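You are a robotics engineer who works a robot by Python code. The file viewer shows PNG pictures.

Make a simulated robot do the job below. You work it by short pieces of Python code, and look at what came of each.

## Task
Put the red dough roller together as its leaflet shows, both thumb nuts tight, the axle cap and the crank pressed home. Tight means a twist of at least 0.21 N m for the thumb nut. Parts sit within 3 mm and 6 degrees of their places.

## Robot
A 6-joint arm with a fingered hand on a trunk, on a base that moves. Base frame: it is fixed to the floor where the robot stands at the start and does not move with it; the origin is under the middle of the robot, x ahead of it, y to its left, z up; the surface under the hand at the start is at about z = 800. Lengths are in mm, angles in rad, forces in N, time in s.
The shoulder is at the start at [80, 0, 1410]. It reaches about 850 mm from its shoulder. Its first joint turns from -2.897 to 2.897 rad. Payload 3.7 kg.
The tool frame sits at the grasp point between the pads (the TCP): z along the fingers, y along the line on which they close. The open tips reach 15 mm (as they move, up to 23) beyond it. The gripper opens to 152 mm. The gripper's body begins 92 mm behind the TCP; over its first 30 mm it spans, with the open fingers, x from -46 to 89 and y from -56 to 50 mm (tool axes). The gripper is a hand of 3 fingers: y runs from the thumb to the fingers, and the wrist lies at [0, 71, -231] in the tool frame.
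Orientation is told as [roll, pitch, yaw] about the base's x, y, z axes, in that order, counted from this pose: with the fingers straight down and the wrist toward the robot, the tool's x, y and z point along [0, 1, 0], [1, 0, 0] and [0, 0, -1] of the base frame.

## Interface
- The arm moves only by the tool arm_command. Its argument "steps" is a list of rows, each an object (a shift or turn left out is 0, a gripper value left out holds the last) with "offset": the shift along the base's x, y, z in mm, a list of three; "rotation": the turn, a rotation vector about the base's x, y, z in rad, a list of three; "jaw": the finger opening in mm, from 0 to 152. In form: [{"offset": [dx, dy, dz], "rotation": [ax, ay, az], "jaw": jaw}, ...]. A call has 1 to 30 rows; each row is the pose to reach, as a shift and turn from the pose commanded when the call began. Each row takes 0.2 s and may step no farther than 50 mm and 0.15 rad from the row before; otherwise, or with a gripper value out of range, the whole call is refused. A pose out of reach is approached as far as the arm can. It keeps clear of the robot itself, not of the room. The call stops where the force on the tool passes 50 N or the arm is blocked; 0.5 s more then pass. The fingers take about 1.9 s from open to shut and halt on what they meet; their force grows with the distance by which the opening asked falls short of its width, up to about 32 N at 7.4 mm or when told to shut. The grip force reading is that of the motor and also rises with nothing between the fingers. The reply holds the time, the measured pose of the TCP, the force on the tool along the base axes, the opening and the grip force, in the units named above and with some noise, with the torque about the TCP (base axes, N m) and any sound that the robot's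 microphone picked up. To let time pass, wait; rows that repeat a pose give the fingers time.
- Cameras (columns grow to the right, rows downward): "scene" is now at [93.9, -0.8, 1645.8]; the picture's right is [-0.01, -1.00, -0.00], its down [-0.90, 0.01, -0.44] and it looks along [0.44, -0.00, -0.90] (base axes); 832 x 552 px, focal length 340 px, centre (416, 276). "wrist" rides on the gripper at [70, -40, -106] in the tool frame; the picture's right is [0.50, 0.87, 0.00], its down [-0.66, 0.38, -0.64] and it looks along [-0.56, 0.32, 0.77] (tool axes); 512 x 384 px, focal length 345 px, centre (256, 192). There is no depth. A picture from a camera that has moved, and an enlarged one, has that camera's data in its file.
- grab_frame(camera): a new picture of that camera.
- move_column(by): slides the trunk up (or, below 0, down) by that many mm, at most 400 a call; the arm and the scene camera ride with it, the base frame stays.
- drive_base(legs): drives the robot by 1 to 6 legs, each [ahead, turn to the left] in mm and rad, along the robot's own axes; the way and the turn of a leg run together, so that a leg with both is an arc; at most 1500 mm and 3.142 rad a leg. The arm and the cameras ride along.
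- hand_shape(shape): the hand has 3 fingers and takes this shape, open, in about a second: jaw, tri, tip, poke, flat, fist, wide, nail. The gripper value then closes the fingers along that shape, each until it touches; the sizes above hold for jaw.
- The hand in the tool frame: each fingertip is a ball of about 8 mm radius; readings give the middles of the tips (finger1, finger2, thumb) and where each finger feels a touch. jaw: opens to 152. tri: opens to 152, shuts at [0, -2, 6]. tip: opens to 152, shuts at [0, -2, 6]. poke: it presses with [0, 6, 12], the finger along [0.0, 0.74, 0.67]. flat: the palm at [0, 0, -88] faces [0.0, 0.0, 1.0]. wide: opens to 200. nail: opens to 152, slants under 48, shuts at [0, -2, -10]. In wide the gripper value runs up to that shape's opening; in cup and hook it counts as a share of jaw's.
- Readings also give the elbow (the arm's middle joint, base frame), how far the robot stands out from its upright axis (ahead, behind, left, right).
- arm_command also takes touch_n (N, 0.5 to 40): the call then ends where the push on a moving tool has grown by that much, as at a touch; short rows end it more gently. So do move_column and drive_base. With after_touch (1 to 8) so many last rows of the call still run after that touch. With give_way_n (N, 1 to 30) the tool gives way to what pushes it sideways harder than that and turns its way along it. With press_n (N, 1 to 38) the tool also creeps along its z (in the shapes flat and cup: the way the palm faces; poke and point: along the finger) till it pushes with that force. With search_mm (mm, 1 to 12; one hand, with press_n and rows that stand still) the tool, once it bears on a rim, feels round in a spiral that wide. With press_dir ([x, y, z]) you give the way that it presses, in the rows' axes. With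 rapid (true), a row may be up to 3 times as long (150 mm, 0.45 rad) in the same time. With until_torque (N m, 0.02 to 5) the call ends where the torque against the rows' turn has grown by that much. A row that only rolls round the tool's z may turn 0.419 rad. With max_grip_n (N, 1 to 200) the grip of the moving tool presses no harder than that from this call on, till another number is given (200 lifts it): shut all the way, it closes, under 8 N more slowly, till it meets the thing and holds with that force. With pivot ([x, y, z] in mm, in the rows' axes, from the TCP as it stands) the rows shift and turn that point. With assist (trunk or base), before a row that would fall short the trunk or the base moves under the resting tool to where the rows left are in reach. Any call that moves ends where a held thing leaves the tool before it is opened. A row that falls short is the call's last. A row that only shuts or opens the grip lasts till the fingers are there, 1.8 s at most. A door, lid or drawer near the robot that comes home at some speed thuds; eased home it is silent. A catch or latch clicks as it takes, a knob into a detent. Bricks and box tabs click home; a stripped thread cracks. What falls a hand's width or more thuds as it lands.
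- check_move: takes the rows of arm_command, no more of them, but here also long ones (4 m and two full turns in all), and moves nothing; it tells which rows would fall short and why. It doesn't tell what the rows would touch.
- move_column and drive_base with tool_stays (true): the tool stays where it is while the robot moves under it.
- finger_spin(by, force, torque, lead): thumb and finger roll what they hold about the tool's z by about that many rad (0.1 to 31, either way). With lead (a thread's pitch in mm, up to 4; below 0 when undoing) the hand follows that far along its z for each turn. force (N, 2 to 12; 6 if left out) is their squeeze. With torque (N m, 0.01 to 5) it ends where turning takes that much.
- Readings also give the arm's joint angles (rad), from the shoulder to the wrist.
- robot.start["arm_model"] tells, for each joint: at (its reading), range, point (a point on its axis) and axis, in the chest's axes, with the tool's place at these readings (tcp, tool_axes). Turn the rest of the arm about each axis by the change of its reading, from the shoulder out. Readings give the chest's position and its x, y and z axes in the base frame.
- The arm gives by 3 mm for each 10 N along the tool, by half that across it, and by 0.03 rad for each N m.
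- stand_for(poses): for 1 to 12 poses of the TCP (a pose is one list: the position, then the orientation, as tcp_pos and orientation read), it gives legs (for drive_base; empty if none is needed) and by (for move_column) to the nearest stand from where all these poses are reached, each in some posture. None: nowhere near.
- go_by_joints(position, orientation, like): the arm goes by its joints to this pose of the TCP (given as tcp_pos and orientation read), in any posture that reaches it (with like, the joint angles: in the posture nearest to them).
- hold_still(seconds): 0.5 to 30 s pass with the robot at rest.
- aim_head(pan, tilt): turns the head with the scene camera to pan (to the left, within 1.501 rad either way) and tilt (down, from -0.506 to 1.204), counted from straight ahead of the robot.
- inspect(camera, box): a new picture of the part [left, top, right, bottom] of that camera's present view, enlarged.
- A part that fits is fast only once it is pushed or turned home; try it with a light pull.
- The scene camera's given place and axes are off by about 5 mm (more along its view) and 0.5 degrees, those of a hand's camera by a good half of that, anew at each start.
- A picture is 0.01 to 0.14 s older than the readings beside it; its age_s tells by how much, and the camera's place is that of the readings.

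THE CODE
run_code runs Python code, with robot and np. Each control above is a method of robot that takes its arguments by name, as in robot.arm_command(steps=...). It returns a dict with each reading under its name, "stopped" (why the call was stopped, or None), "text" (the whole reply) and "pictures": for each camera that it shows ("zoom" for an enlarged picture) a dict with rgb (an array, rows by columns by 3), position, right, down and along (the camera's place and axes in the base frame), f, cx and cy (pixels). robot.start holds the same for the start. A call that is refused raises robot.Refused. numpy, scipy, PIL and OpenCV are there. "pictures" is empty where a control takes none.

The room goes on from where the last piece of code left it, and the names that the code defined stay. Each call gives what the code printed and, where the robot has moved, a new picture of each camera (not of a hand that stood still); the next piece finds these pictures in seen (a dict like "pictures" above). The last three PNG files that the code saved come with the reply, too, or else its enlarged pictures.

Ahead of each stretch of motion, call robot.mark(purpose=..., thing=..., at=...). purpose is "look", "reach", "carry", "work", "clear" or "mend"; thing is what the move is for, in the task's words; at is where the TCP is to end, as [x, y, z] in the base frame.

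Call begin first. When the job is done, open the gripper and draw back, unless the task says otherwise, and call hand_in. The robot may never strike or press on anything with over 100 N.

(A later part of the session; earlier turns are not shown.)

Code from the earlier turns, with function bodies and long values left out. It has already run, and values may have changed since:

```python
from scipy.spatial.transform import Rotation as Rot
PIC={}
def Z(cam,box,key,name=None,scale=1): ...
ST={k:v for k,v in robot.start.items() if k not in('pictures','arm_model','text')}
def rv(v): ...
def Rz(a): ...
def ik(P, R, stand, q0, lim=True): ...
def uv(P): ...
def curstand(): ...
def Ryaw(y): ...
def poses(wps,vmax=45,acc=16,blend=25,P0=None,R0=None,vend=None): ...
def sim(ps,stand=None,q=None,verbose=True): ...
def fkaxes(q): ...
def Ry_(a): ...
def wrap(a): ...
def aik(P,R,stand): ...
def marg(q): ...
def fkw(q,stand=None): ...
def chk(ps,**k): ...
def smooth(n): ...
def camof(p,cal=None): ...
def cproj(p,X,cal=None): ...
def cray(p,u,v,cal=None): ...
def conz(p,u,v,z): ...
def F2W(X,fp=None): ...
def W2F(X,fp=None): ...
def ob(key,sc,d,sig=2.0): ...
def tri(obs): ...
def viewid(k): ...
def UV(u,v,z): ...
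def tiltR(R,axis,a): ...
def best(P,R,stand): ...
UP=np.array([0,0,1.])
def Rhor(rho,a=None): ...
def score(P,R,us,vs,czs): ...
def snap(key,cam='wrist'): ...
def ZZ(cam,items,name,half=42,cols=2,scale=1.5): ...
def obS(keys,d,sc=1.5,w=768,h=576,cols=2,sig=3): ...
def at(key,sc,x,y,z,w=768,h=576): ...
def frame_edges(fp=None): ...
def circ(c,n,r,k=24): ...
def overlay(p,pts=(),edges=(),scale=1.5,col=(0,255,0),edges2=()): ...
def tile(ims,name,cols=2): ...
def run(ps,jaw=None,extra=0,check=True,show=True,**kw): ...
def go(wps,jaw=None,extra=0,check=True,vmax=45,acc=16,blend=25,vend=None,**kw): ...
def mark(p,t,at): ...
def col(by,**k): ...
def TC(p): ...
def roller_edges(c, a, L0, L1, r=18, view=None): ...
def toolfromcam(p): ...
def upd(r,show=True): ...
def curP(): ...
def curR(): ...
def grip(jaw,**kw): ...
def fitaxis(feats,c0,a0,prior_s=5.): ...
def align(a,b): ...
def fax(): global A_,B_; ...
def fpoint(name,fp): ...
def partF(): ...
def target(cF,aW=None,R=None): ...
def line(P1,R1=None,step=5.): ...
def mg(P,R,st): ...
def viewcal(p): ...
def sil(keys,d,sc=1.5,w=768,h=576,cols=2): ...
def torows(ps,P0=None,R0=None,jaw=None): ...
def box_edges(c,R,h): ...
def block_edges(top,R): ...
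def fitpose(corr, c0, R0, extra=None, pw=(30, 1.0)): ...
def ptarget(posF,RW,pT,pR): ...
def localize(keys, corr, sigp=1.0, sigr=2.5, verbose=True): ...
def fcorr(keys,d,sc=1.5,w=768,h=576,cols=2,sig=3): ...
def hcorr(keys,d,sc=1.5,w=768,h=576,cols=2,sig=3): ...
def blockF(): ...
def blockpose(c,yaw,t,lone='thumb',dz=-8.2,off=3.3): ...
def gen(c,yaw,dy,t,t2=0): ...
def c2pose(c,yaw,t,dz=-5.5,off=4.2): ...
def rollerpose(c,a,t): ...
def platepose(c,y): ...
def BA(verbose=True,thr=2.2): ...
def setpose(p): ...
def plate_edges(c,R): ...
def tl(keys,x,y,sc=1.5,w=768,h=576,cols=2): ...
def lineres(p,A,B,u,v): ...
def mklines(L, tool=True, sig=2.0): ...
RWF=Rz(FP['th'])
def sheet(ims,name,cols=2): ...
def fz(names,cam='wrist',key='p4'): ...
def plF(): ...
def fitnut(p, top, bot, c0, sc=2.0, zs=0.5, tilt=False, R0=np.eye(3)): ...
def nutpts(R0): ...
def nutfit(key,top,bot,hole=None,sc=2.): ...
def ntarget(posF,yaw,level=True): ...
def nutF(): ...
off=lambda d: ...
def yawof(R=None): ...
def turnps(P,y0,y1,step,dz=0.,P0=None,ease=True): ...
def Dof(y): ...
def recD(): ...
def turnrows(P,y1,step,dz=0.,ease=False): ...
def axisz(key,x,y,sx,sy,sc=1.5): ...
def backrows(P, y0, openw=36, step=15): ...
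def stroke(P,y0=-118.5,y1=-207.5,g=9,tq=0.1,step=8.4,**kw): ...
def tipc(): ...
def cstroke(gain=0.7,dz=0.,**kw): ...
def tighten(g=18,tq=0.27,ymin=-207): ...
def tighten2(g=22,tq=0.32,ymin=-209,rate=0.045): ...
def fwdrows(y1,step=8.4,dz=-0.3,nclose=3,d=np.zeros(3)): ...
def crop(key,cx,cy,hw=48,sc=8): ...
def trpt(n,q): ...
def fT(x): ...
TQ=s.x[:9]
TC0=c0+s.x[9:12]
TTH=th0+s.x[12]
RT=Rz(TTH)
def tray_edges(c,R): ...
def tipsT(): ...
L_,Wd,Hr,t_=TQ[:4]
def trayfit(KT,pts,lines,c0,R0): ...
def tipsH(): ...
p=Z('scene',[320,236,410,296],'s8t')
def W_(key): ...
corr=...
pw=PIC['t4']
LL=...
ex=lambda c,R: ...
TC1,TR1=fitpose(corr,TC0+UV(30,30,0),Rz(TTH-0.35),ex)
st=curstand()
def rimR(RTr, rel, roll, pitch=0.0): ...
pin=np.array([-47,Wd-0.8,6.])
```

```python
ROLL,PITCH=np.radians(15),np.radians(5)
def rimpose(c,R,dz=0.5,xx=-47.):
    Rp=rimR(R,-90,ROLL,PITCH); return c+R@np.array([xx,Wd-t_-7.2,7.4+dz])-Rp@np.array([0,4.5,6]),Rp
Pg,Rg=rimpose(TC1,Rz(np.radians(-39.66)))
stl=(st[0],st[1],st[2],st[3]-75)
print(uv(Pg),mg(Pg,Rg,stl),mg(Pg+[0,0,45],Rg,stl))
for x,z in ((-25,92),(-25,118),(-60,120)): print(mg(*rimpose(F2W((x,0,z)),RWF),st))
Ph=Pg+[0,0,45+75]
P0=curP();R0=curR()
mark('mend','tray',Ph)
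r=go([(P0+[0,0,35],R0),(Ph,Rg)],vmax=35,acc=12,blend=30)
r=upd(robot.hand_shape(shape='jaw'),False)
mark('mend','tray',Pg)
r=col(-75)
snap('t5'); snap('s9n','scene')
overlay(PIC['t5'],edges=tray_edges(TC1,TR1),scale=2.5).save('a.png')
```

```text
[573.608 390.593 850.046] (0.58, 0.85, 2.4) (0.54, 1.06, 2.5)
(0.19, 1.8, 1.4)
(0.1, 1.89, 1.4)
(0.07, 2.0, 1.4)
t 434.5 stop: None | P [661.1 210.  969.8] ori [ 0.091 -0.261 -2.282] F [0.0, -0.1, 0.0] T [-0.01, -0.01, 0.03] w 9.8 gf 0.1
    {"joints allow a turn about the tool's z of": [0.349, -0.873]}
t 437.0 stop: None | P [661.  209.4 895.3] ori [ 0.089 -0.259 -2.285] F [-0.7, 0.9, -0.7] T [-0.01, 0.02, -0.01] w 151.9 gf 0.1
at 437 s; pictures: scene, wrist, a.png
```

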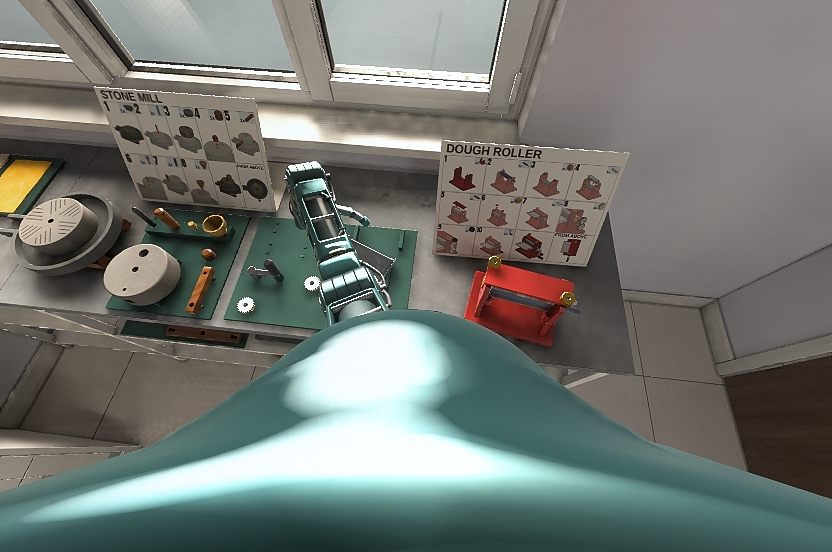

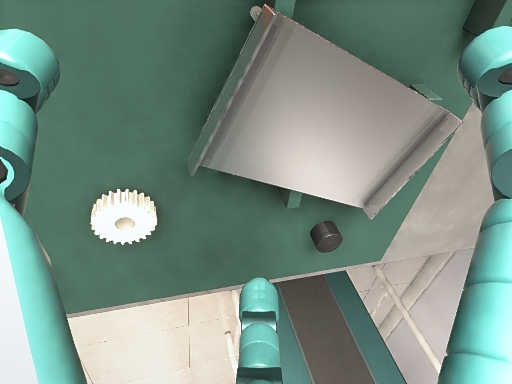

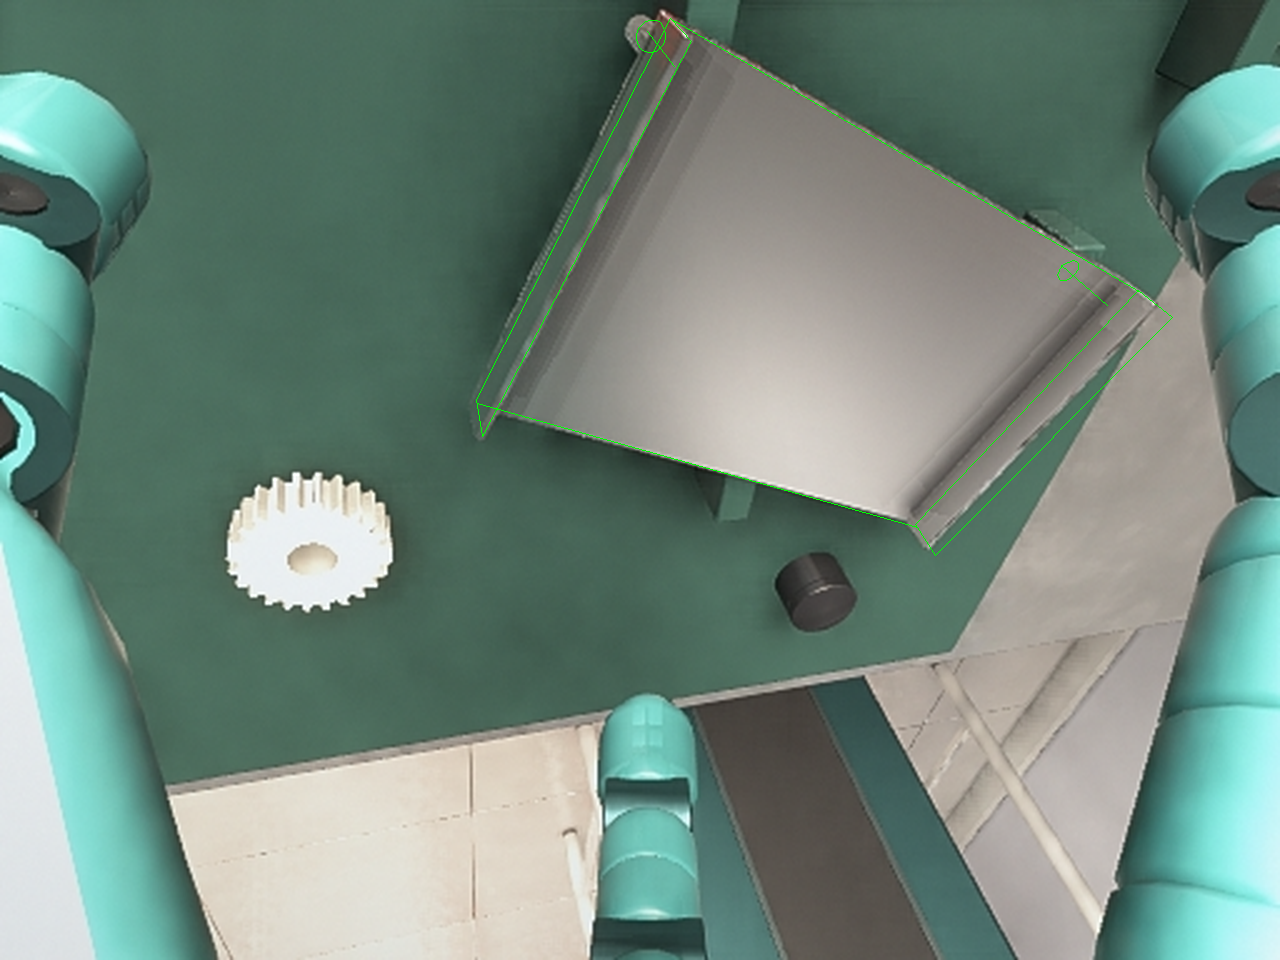

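```python
KT=['t5a','t5b','t5c','t5d']
ZZ('wrist',dict(zip(KT,[(268,20),(450,120),(198,160),(370,205)])),'b.png',half=32)
ZZ('wrist',{'t5g':(124,216),'t5cap':(327,236)},'a.png',half=48)
```

```text
at 437 s; pictures: b.png, a.png
```

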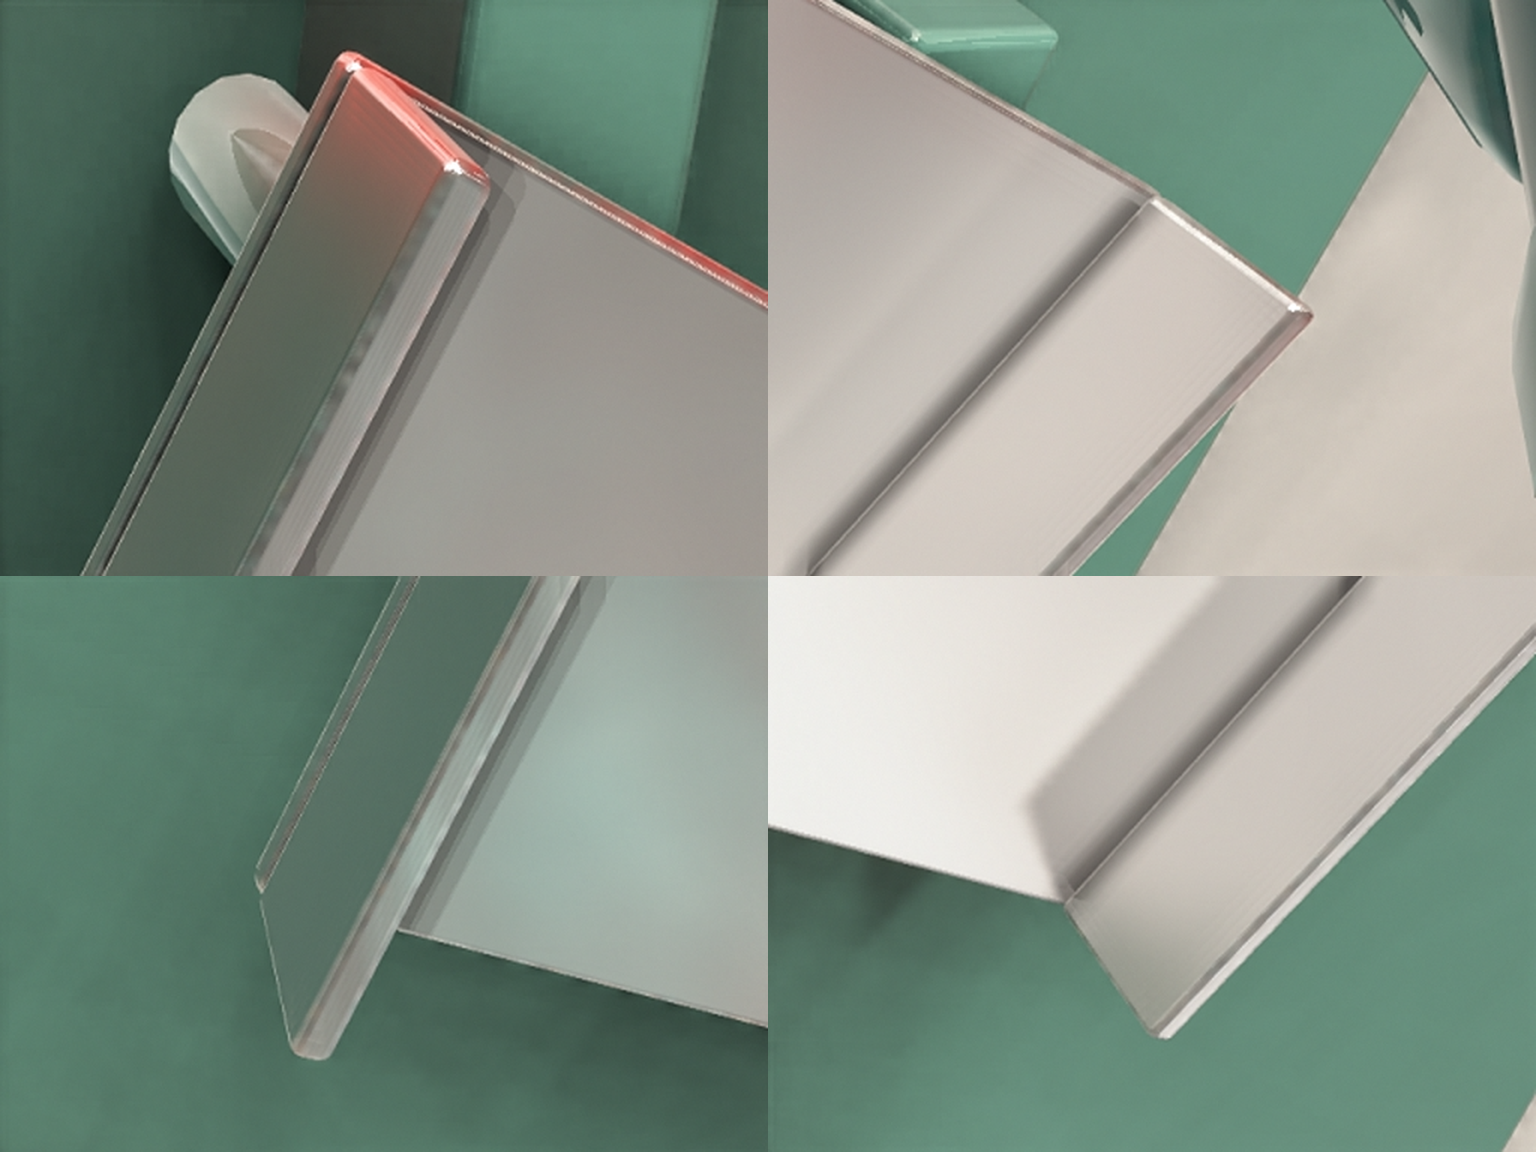

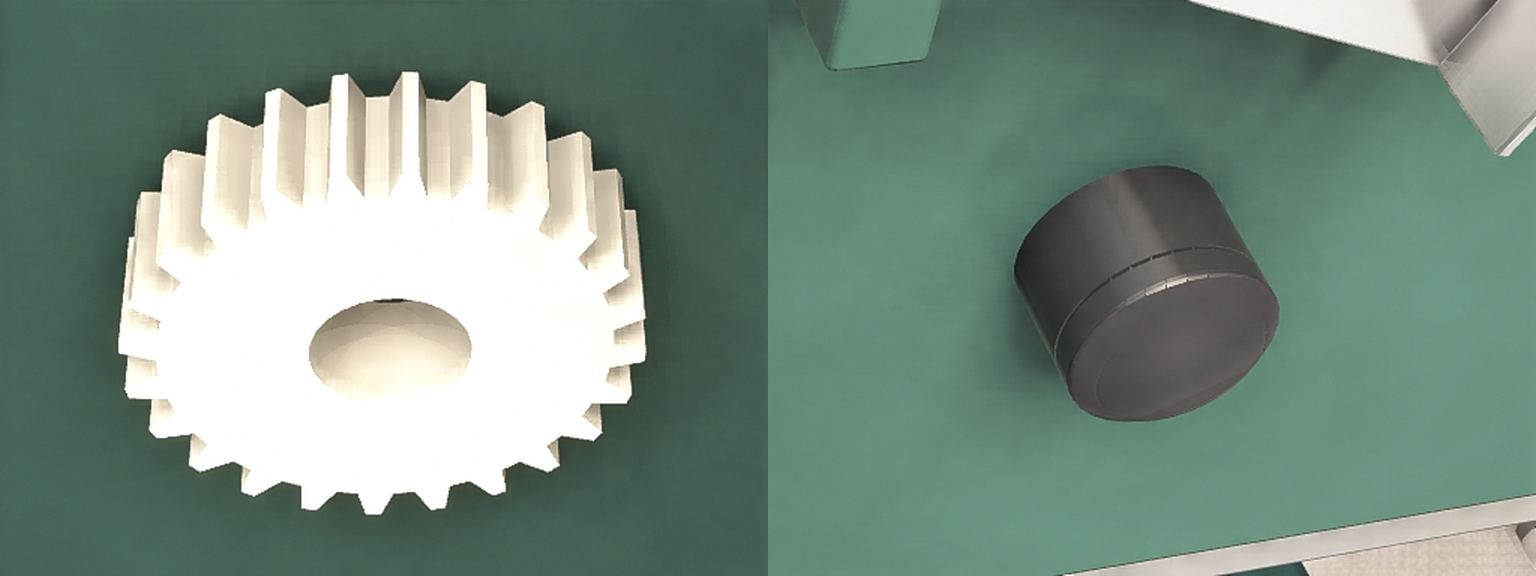

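```python
def wcorr(keys,d,sig=3):
    out=[]
    for X,(x,y) in d:
        k,u,v=tl(keys,x,y); out.append((X,PIC[k],u,v,sig/1.5))
    return out
corr=wcorr(KT,[((0,Wd,Hr),(449,163)),((0,Wd,-t_),(343,51)),((0,-Wd,Hr),(1314,315)),((0,-Wd+t_,0),(1149,203)),((-L_,Wd,Hr),(293,1054)),((-L_,Wd,-t_),(254,880)),((-L_,-Wd,Hr),(1170,1040)),((-L_,-Wd+t_,0),(1066,904))],sig=4)
TC1,TR1=fitpose(corr,TC1,TR1)
print(uv(TC1),np.degrees(Rot.from_matrix(TR1).as_euler('zyx')))
print('gear2',uv(conz(PIC['t5g'],390/1.5,349/1.5,822.9)),'cap',uv(conz(PIC['t5cap'],(1173-768)/1.5,349/1.5,828.5)))
Pg,Rg=rimpose(TC1,TR1,dz=1.0)
mark('mend','tray',Pg)
ps=poses([(Pg+[0,0,20]+TR1@[0,-0.5,0],Rg)],vmax=6,acc=4)
r=run(ps,jaw=(0,34),extra=3); 
def tipsW(c,R): return np.array([R.T@(curP()+curR()@np.array(t)-c) for t in ST['fingertips']]).round(1)
print(r['fingertips'],tipsW(TC1,TR1))
```

```text
res [ 0.5 -0.1 -0.4  0.7  0.3  0.5  0.2 -2.1 -0.2  0.1  0.4 -0.7 -0.2  0.5 -1.   0.9] sd [0.149 0.093 0.256 0.002 0.003 0.001]
[590.908 309.334 835.742] [-39.735   0.166   0.106]
gear2 [479.886 452.712 822.9  ] cap [431.519 289.42  828.5  ]
t 439.2 stop: None | P [664.7 209.5 867.9] ori [ 0.089 -0.26  -2.293] F [0.0, 0.0, -1.1] T [0.0, 0.0, -0.01] w 40.4 gf 3.0
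    {'mean force': [0.07, 0.23, 0.08], "joints allow a turn about the tool's z of": [0.349, -0.524]}
[[19.5, 11.7, 4.5], [-19.7, 12.6, 5.5], [-0.7, -29.0, 5.5]] [[-26.3  58.   32.4]
 [-65.2  57.1  28.2]
 [-45.1  97.2  19.2]]
at 439 s; pictures: scene, wrist
```

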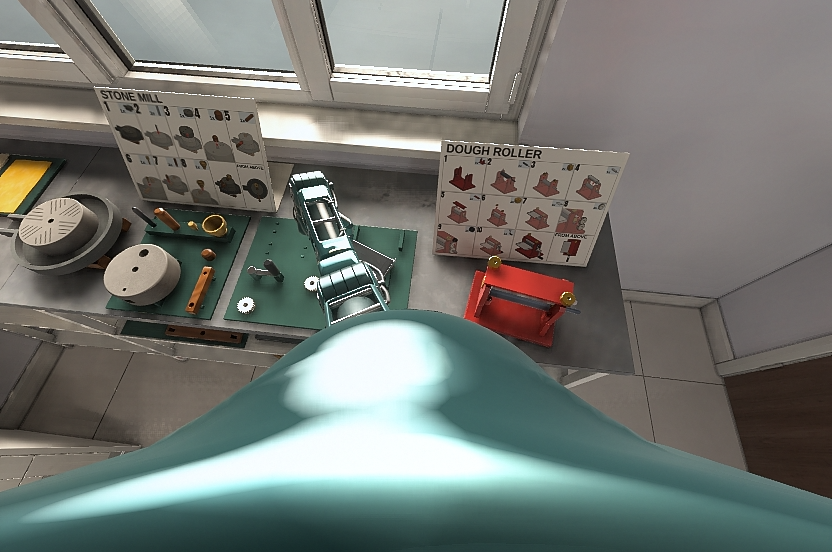

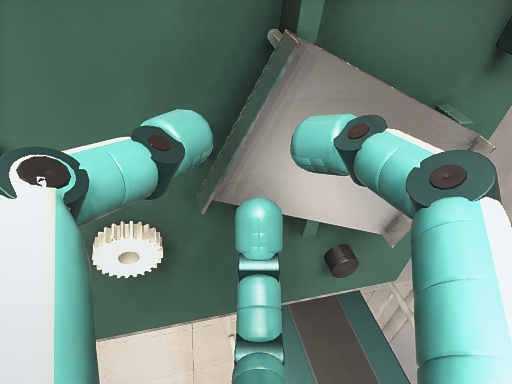

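```python
r=run(poses([(Pg,Rg)],vmax=7,acc=4),extra=1,touch_n=4)
print(r['fingertips'],tipsW(TC1,TR1))
snap('t6')
c=[cproj(PIC['t6'],TC1+TR1@trpt(n,TQ))[0] for n in ('ftL','ftR','ntL','ntR')]; print(c)
KT=['t6a','t6b','t6c','t6d']
ZZ('wrist',dict(zip(KT,[(c[0][0],c[0][1]-5),(450,135),(c[2][0]+3,c[2][1]-10),(c[3][0]-10,c[3][1]-10)])),'b.png',half=32)
overlay(PIC['t6'],edges=tray_edges(TC1,TR1),scale=2.5).save('a.png')
```

```text
t 440.4 stop: None | P [660.9 210.8 849.1] ori [ 0.089 -0.261 -2.283] F [-0.2, 0.6, 0.1] T [-0.04, -0.02, -0.03] w 34.0 gf 0.1
    {"joints allow a turn about the tool's z of": [0.349, -0.524]}
[[22.1, 12.4, 6.2], [-21.5, 12.2, 5.9], [-0.4, -24.4, 5.6]] [[-27.2  55.6  12.4]
 [-70.6  55.7   8.8]
 [-48.9  91.2   1.5]]
[array([321.494,  56.027]), array([524.763, 166.994]), array([206.503, 239.974]), array([407.49 , 269.262])]
at 440 s; pictures: scene, wrist, b.png, a.png
```

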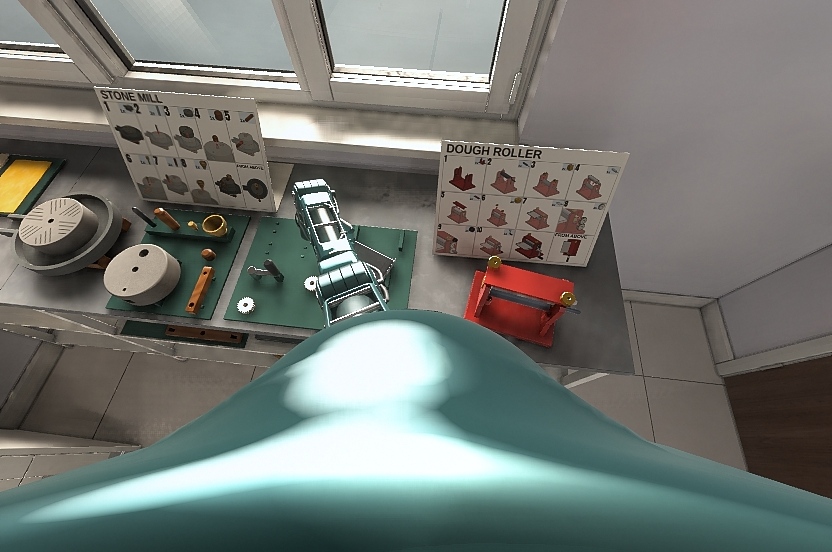

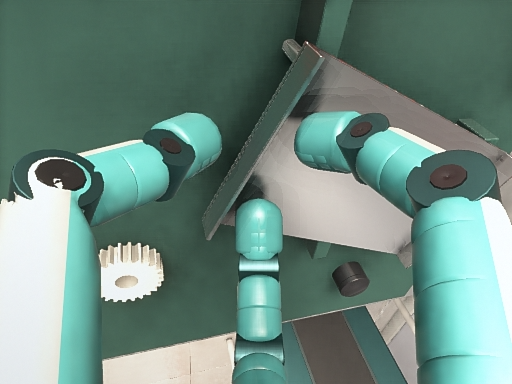

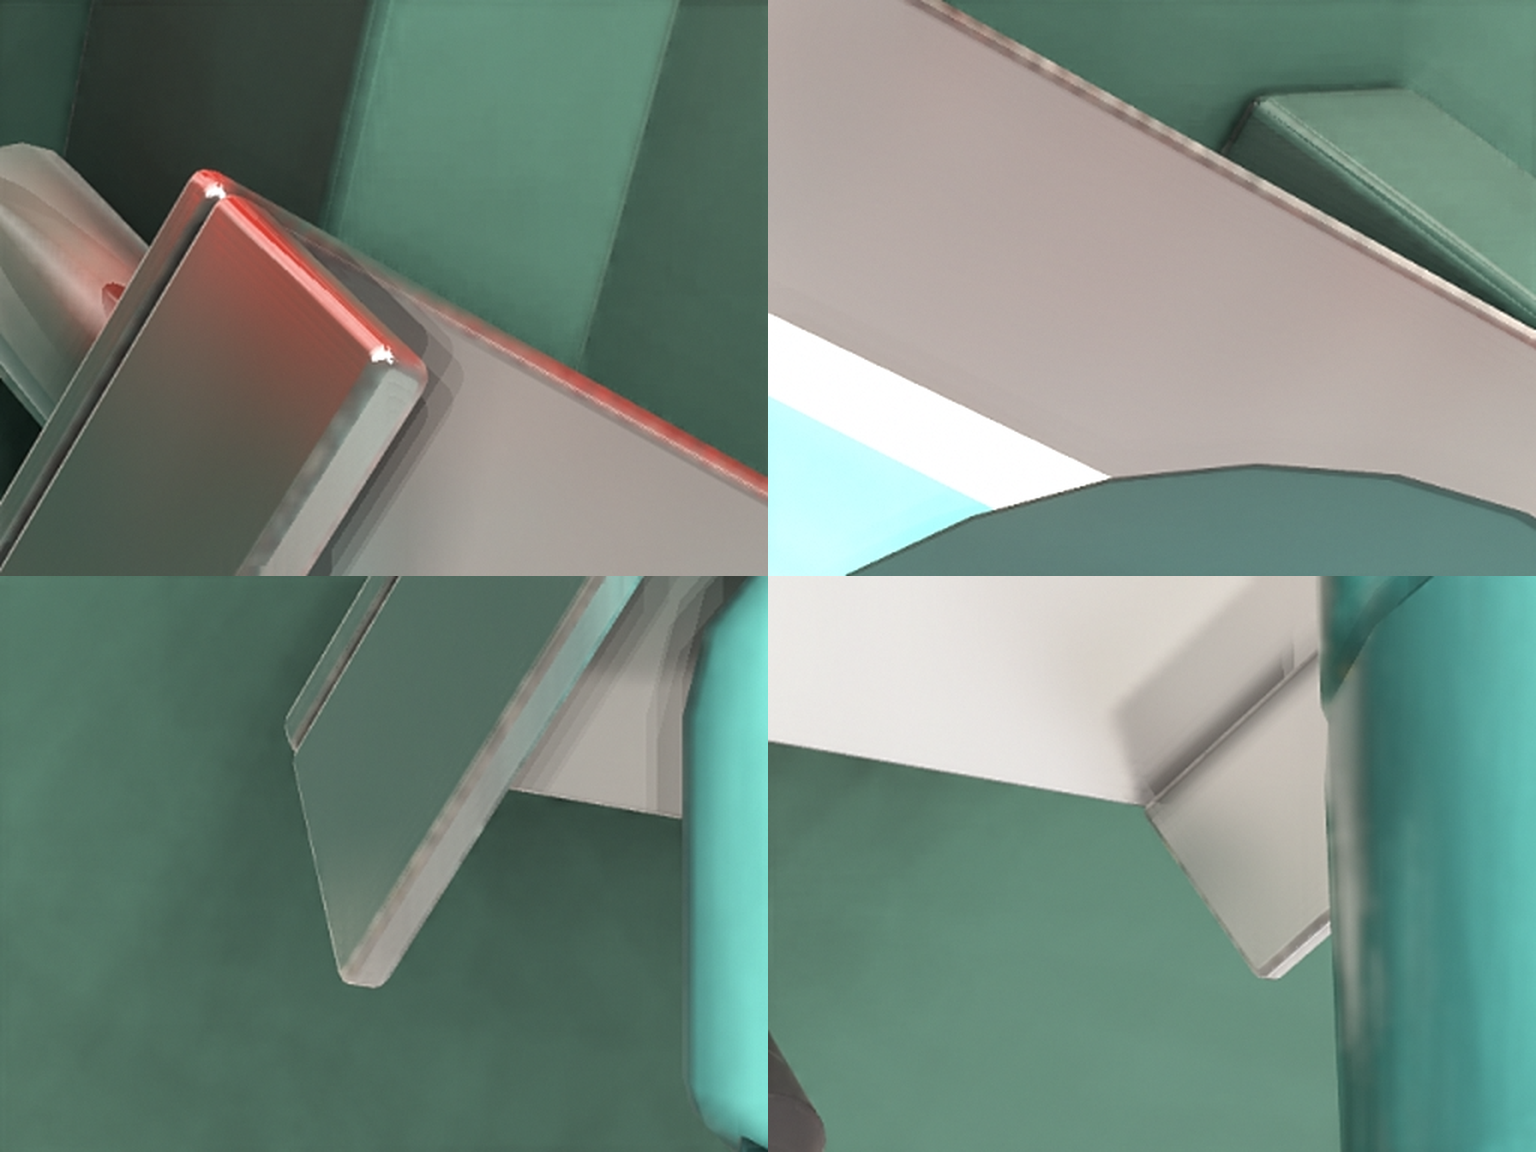

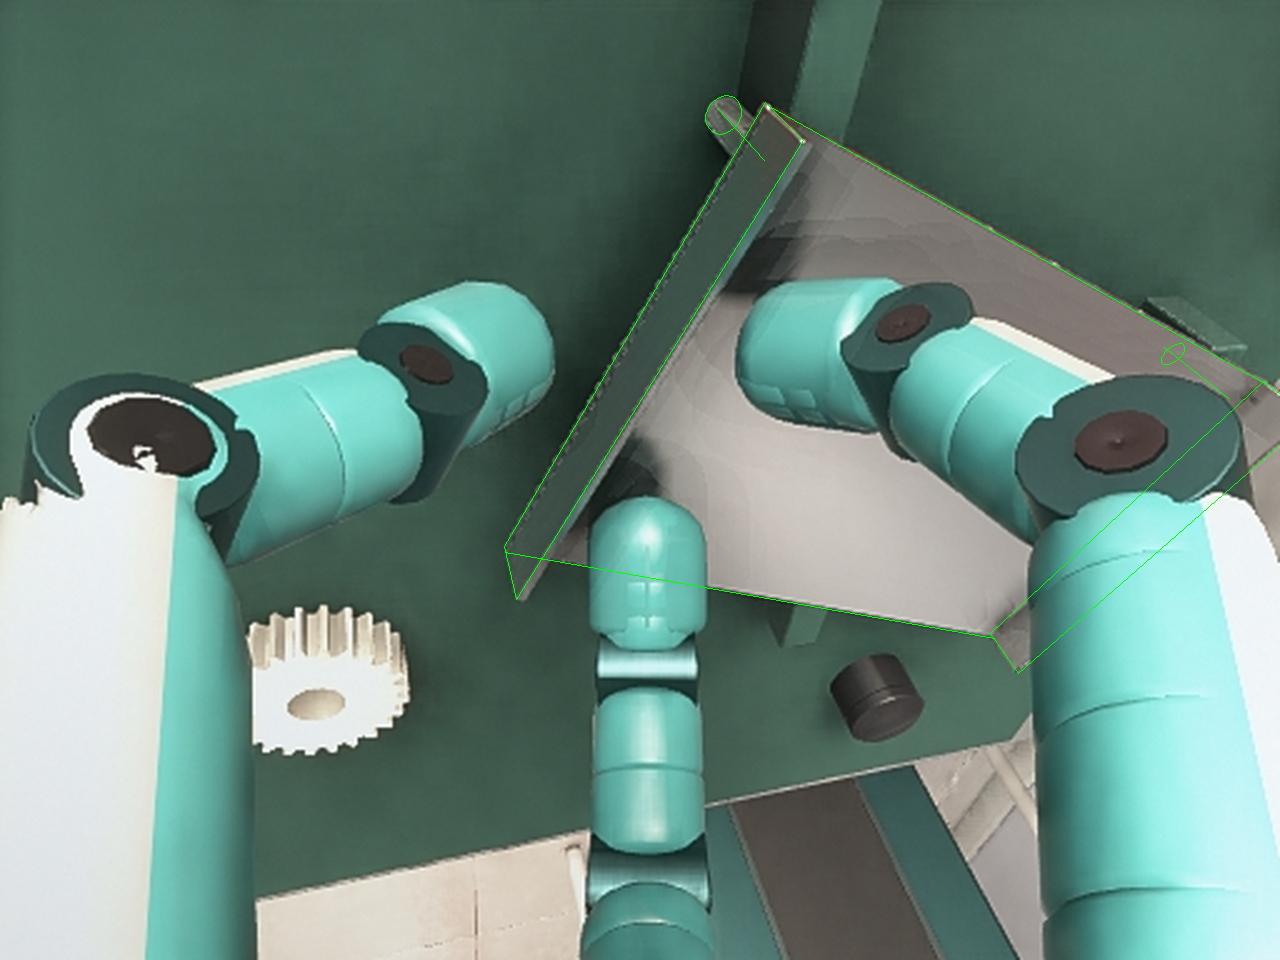

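```python
d=TR1@np.array([0.8,1.3,-0.3])
r=upd(robot.arm_command(steps=[{'offset':list(d),'jaw':0.}]*5,max_grip_n=22))
print(r['fingertips'],tipsW(TC1,TR1))
snap('t7')
overlay(PIC['t7'],edges=tray_edges(TC1,TR1),scale=2.5).save('a.png')
```

```text
t 441.9 stop: None | P [663.  210.1 849.2] ori [ 0.09  -0.261 -2.284] F [-0.6, 0.0, -0.2] T [-0.01, -0.01, 0.0] w 3.4 gf 12.2
    {'mean force': [0.12, 0.2, 0.17], 'touch': [[4.9, 0.6, 6.0], [-6.2, -0.4, 8.7], [0.4, -6.1, 8.4]], "joints allow a turn about the tool's z of": [0.349, -0.524]}
[[8.0, 3.5, 7.5], [-7.7, 3.9, 7.5], [0.5, -12.8, 6.2]] [[-38.9  64.6   7.7]
 [-54.5  64.2   6.4]
 [-46.1  80.7   4.1]]
at 442 s; pictures: scene, wrist, a.png
```

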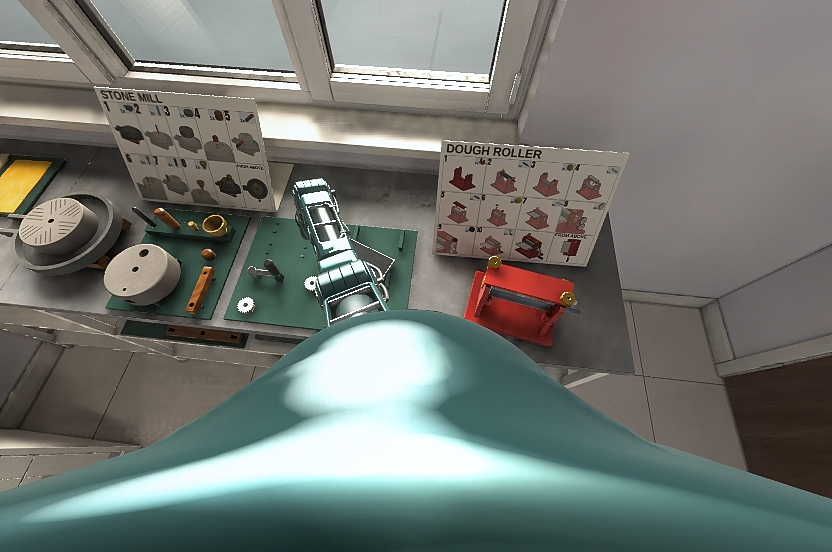

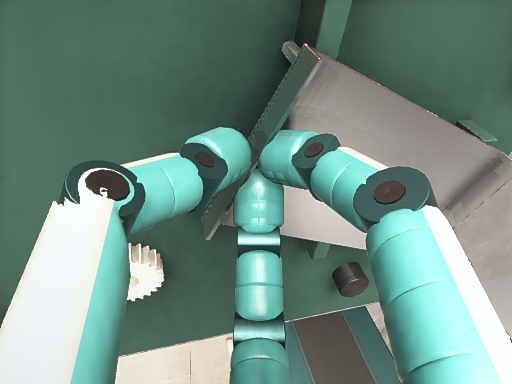

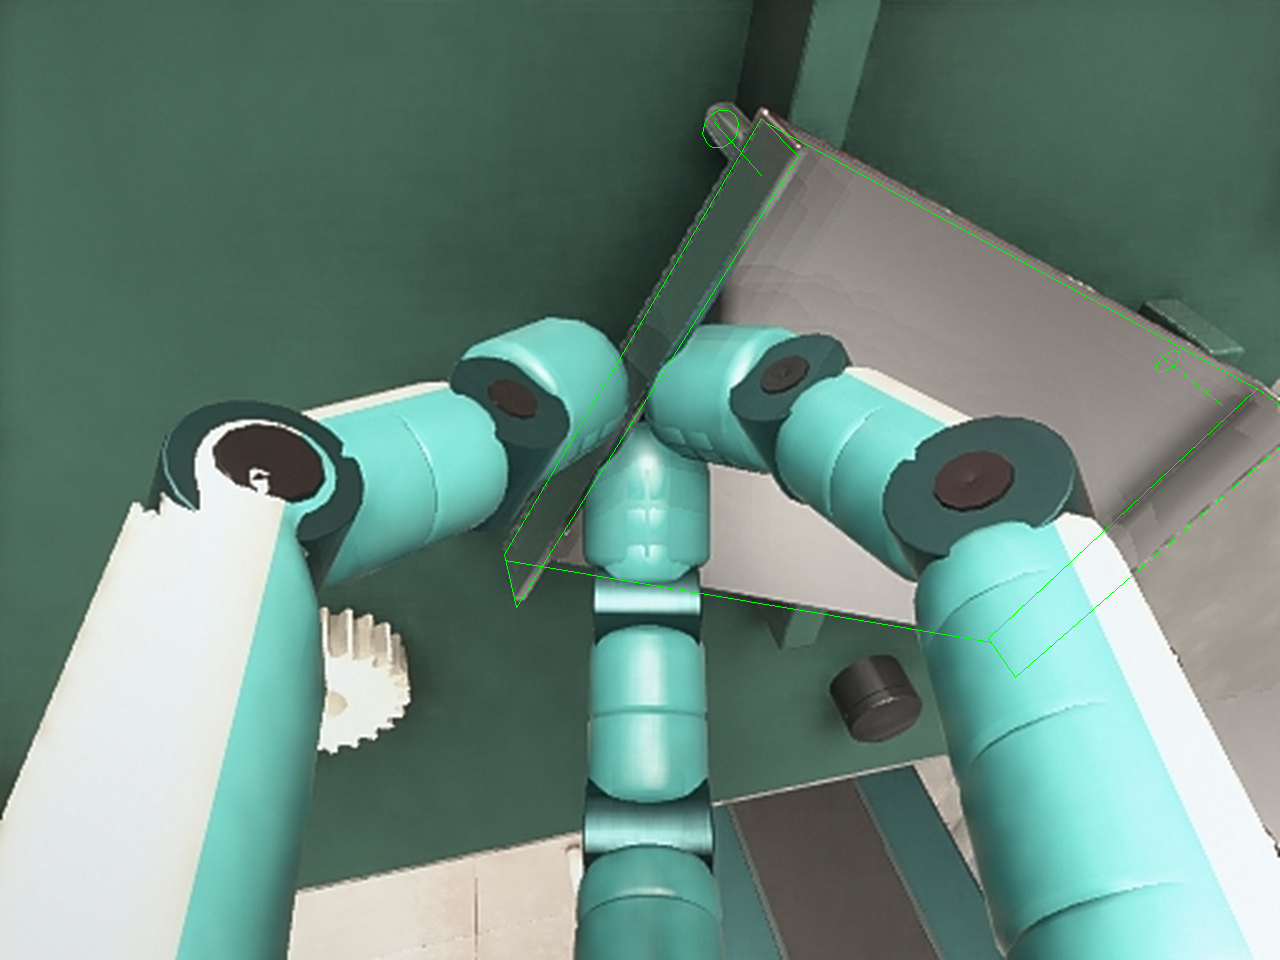

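```python
r=upd(robot.arm_command(steps=[{'offset':[0,0,z],'jaw':0.} for z in (0.1,0.2,2,5,8,10,10,10,10)]))
print(r['fingertips'])
snap('t8')
tT0=curR().T@(TC1+[0,0,10]-curP()); tR0=curR().T@TR1
overlay(TC(PIC['t8']),edges=tray_edges(tT0,tR0),scale=2.5).save('a.png')
```

```text
t 443.8 stop: None | P [661.3 207.3 858.5] ori [ 0.086 -0.261 -2.283] F [-1.9, -3.8, -3.6] T [0.11, -0.09, -0.02] w 2.4 gf 21.6
    {'mean force': [-1.67, -2.98, -3.23], 'touch': [[4.3, 0.0, 4.3], [-4.4, -0.2, 3.2], [-0.1, -4.6, 8.1]], "joints allow a turn about the tool's z of": [0.349, -0.524]}
[[5.4, 3.1, 5.3], [-6.0, 2.9, 4.7], [-0.4, -9.2, 5.6]]
at 444 s; pictures: scene, wrist, a.png
```

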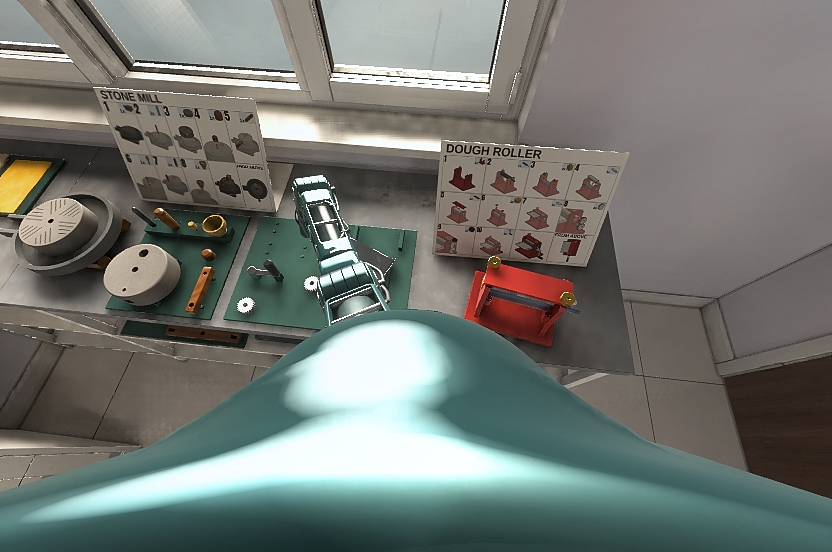

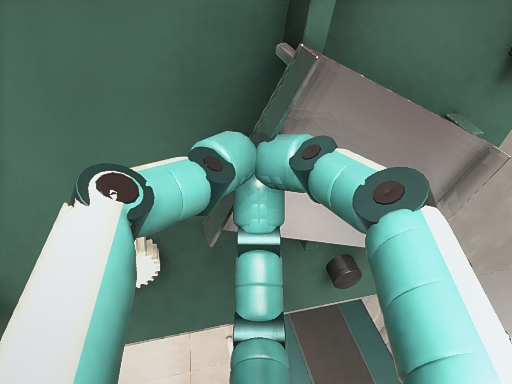

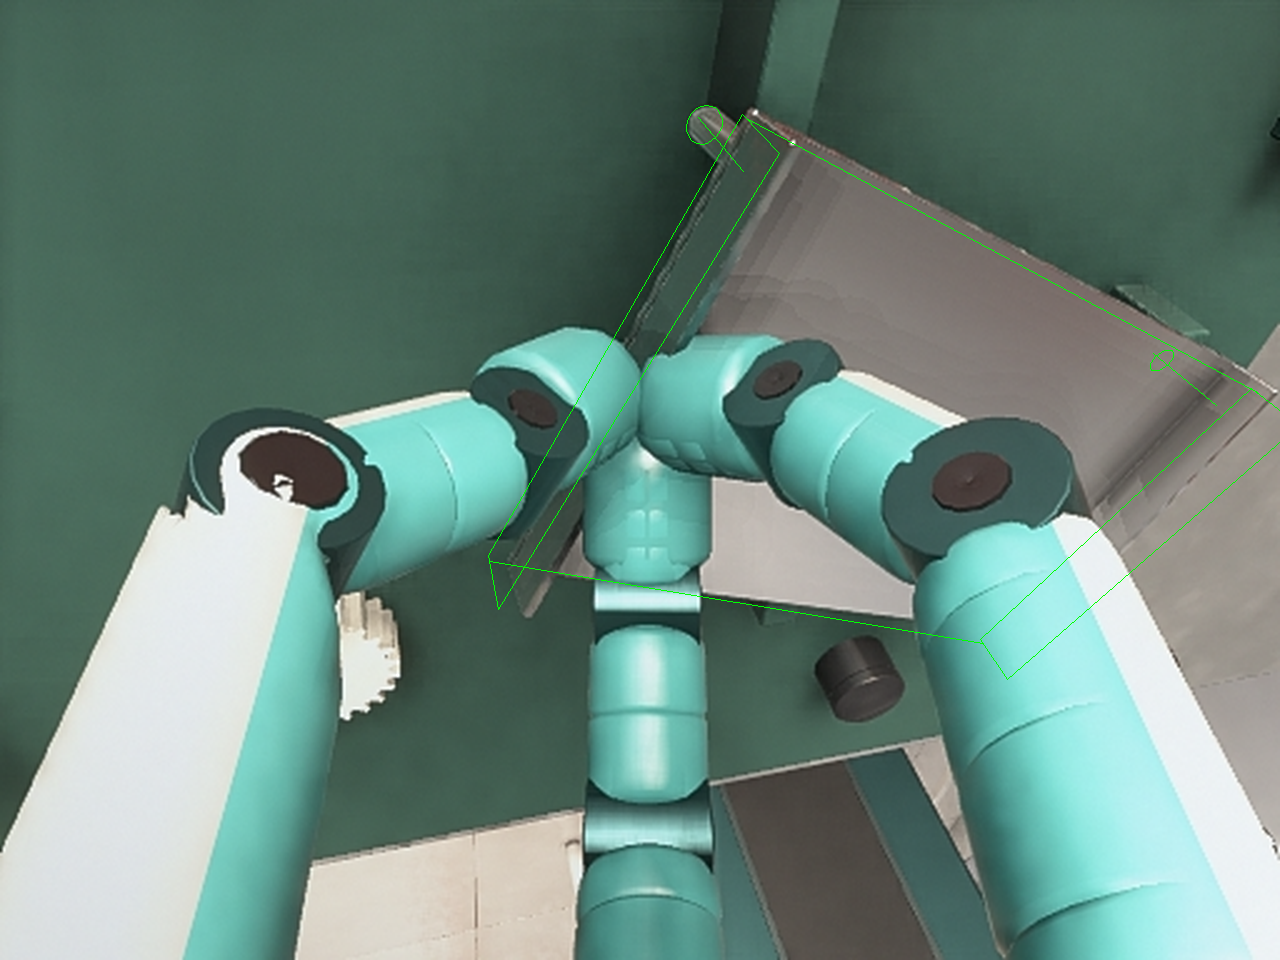

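```python
KT=['t8a','t8b','t8c','t8d']
ZZ('wrist',dict(zip(KT,[(303,52),(480,150),(212,232),(335,240)])),'b.png',half=32)
snap('s10n','scene'); p=Z('scene',[340,236,420,290],'s10t'); overlay(p,scale=1.3).save('a.png')
```

```text
at 444 s; pictures: b.png, a.png
```

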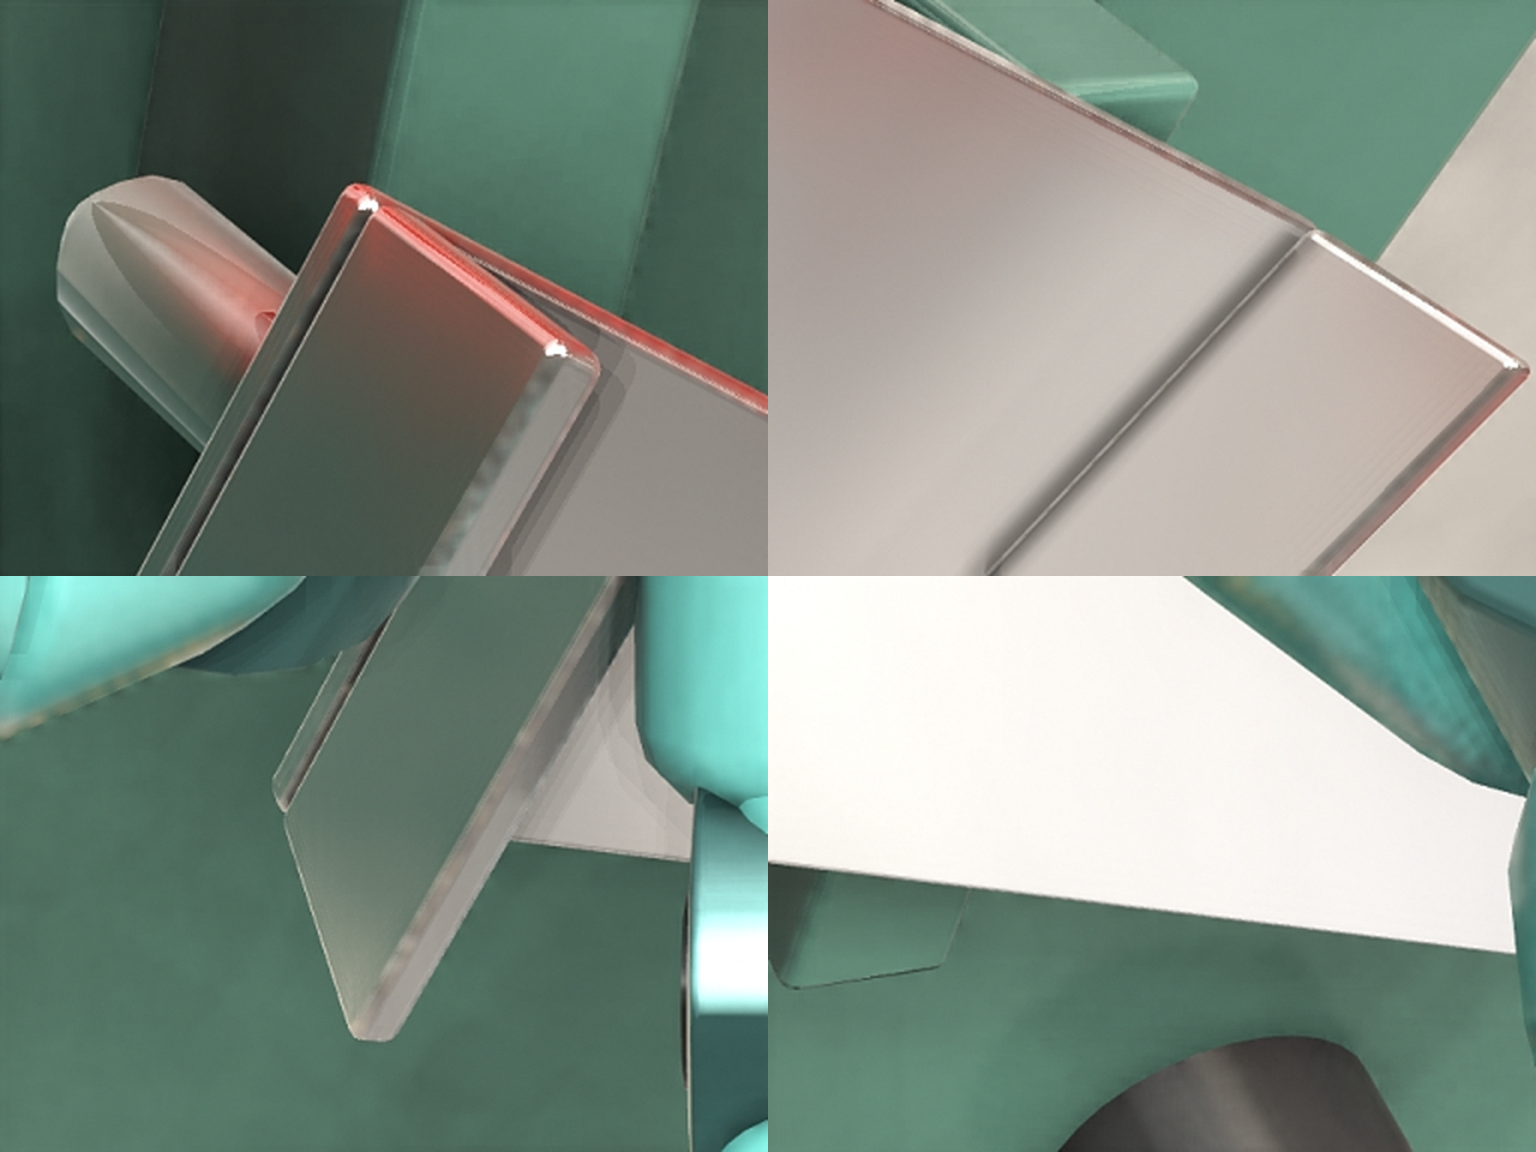

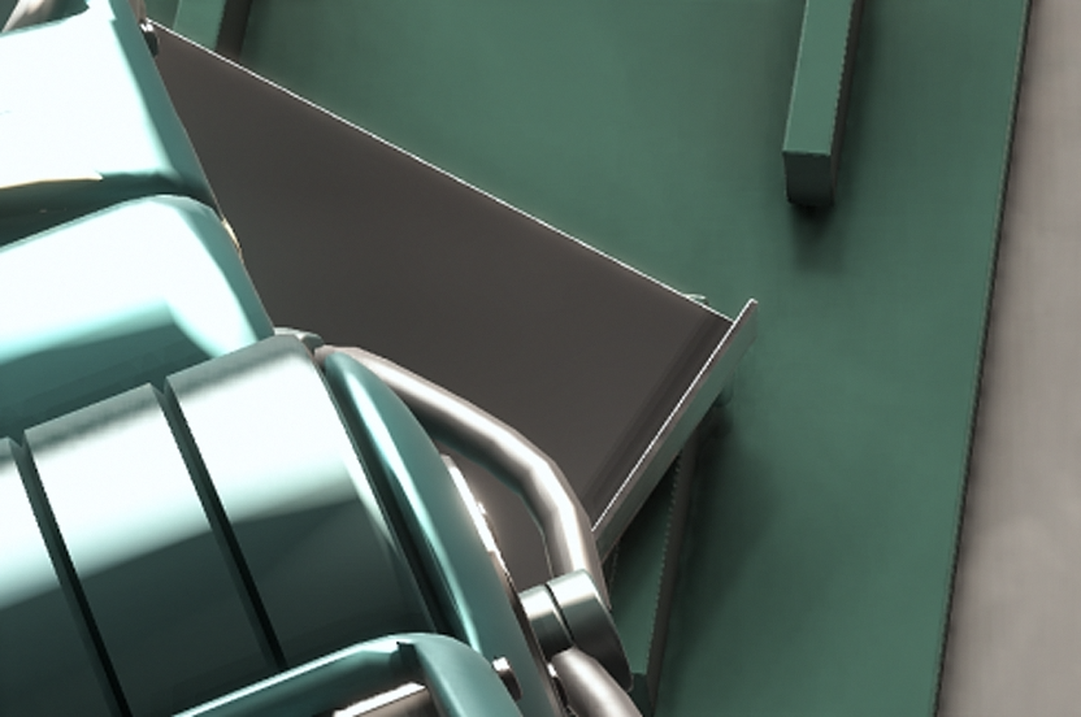

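```python
TL={'ftL':(0,Wd,Hr),'fbL':(0,Wd,-t_),'ftR':(0,-Wd,Hr),'fiR':(0,-Wd+t_,0),'ntL':(-L_,Wd,Hr),'nbL':(-L_,Wd,-t_),'ntR':(-L_,-Wd,Hr),'niR':(-L_,-Wd+t_,0)}
TLN={'near':((-L_,Wd,0),(-L_,-Wd,0)),'farb':((0,Wd,-t_),(0,-Wd,-t_))}
def trayfit2(KT,pts,lines,c0,R0):
    c,R=fitpose(hcorr(KT,[(TL[n],q) for n,q in pts],sig=5),c0,R0,mklines([(KT,q,*TLN[n]) for n,q in lines],sig=3))
    cw=curP()+curR()@c; Rw=curR()@R
    print('in hand',c.round(1),'world',uv(cw).round(1),'yaw,pitch,roll',np.degrees(Rot.from_matrix(Rw).as_euler('ZYX')).round(1)); 
    print('tips',np.array([R.T@(np.array(t)-c) for t in ST['fingertips']]).round(1))
    return c,R
tT,tR=trayfit2(KT,[('ftL',(552,347)),('fbL',(352,183)),('ftR',(1531,370)),('fiR',(1308,232)),('ntL',(353,1034)),('nbL',(272,781))],[('near',(770,861)),('near',(1510,952)),('near',(690,860))],tT0,tR0)
cw=curP()+curR()@tT; Rw=curR()@tR
for n in ('tipL','tipR','fbR','fbL'): print(n,uv(cw+Rw@trpt(n,TQ)).round(1))
print('right support far end', uv(conz(PIC['t8b'],(1197-768)/1.5,83/1.5,834.1)).round(1))
```

```text
res [ 0.7 -0.2 -0.6  0.5  0.1  0.5 -0.1 -0.9 -0.3 -0.4  0.1  0.   0.1  0.3 -0. ] sd [0.11  0.131 0.237 0.002 0.003 0.001]
in hand [46.  60.8 40.3] world [591.1 306.7 839.2] yaw,pitch,roll [-39.2   3.5   2.5]
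tips [[-42.5  65.5   9.9]
 [-53.9  65.9   8.8]
 [-47.7  77.2   5.1]]
tipL [610.3 373.8 820.2]
tipR [557.6 247.6 814.2]
fbR [562.8 239.3 834.4]
fbL [619.2 374.3 840.9]
right support far end [570.9 250.9 834.1]
at 444 s; pictures: none, as the robot has not moved
```

```python
for q in [(405,2),(378,185),(695,2),(628,310)]: print(uv(conz(PIC['t8a'],q[0]/1.5,q[1]/1.5,832.4)).round(1))
for q in [(158,2),(138,170)]: print('foot',uv(conz(PIC['t8a'],q[0]/1.5,q[1]/1.5,810.6)).round(1))
print(uv(np.array(ST['mean force'])))
```

```text
[621.7 369.8 832.4]
[616.3 369.5 832.4]
[622.  360.  832.4]
[612.5 359.8 832.4]
foot [614.8 369.2 810.6]
foot [609.  368.9 810.6]
[-0.742 -3.336 -3.23 ]
at 444 s; pictures: none, as the robot has not moved
```

```python
sh=-2.5*UV(0,1,0)
rows=[{'offset':list(sh*min(1,k/3)+[0,0,z]),'rotation':[0,0,np.radians(6)*min(1,k/4)],'jaw':0.} for k,z in zip(range(1,11),(0,0,0,1,3,6,8,8,8,8))]
r=upd(robot.arm_command(steps=rows)); print(r['fingertips'])
snap('t9')
KT=['t9a','t9b','t9c','t9d']
ZZ('wrist',dict(zip(KT,[(303,52),(480,150),(212,232),(335,240)])),'b.png',half=32)
```

```text
t 445.9 stop: None | P [662.1 207.6 864.7] ori [ 0.085 -0.257 -2.183] F [-1.2, -1.8, -2.9] T [0.1, -0.08, 0.01] w 2.4 gf 22.4
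    {'mean force': [-0.5, -2.51, -2.87], 'touch': [[3.9, -0.2, 4.7], [-3.9, 0.5, 4.5], [0.0, -4.1, 8.6]], "joints allow a turn about the tool's z of": [0.524, -0.524]}
[[5.4, 3.1, 5.3], [-6.0, 2.9, 4.7], [-0.4, -9.2, 5.6]]
at 446 s; pictures: scene, wrist, b.png
```

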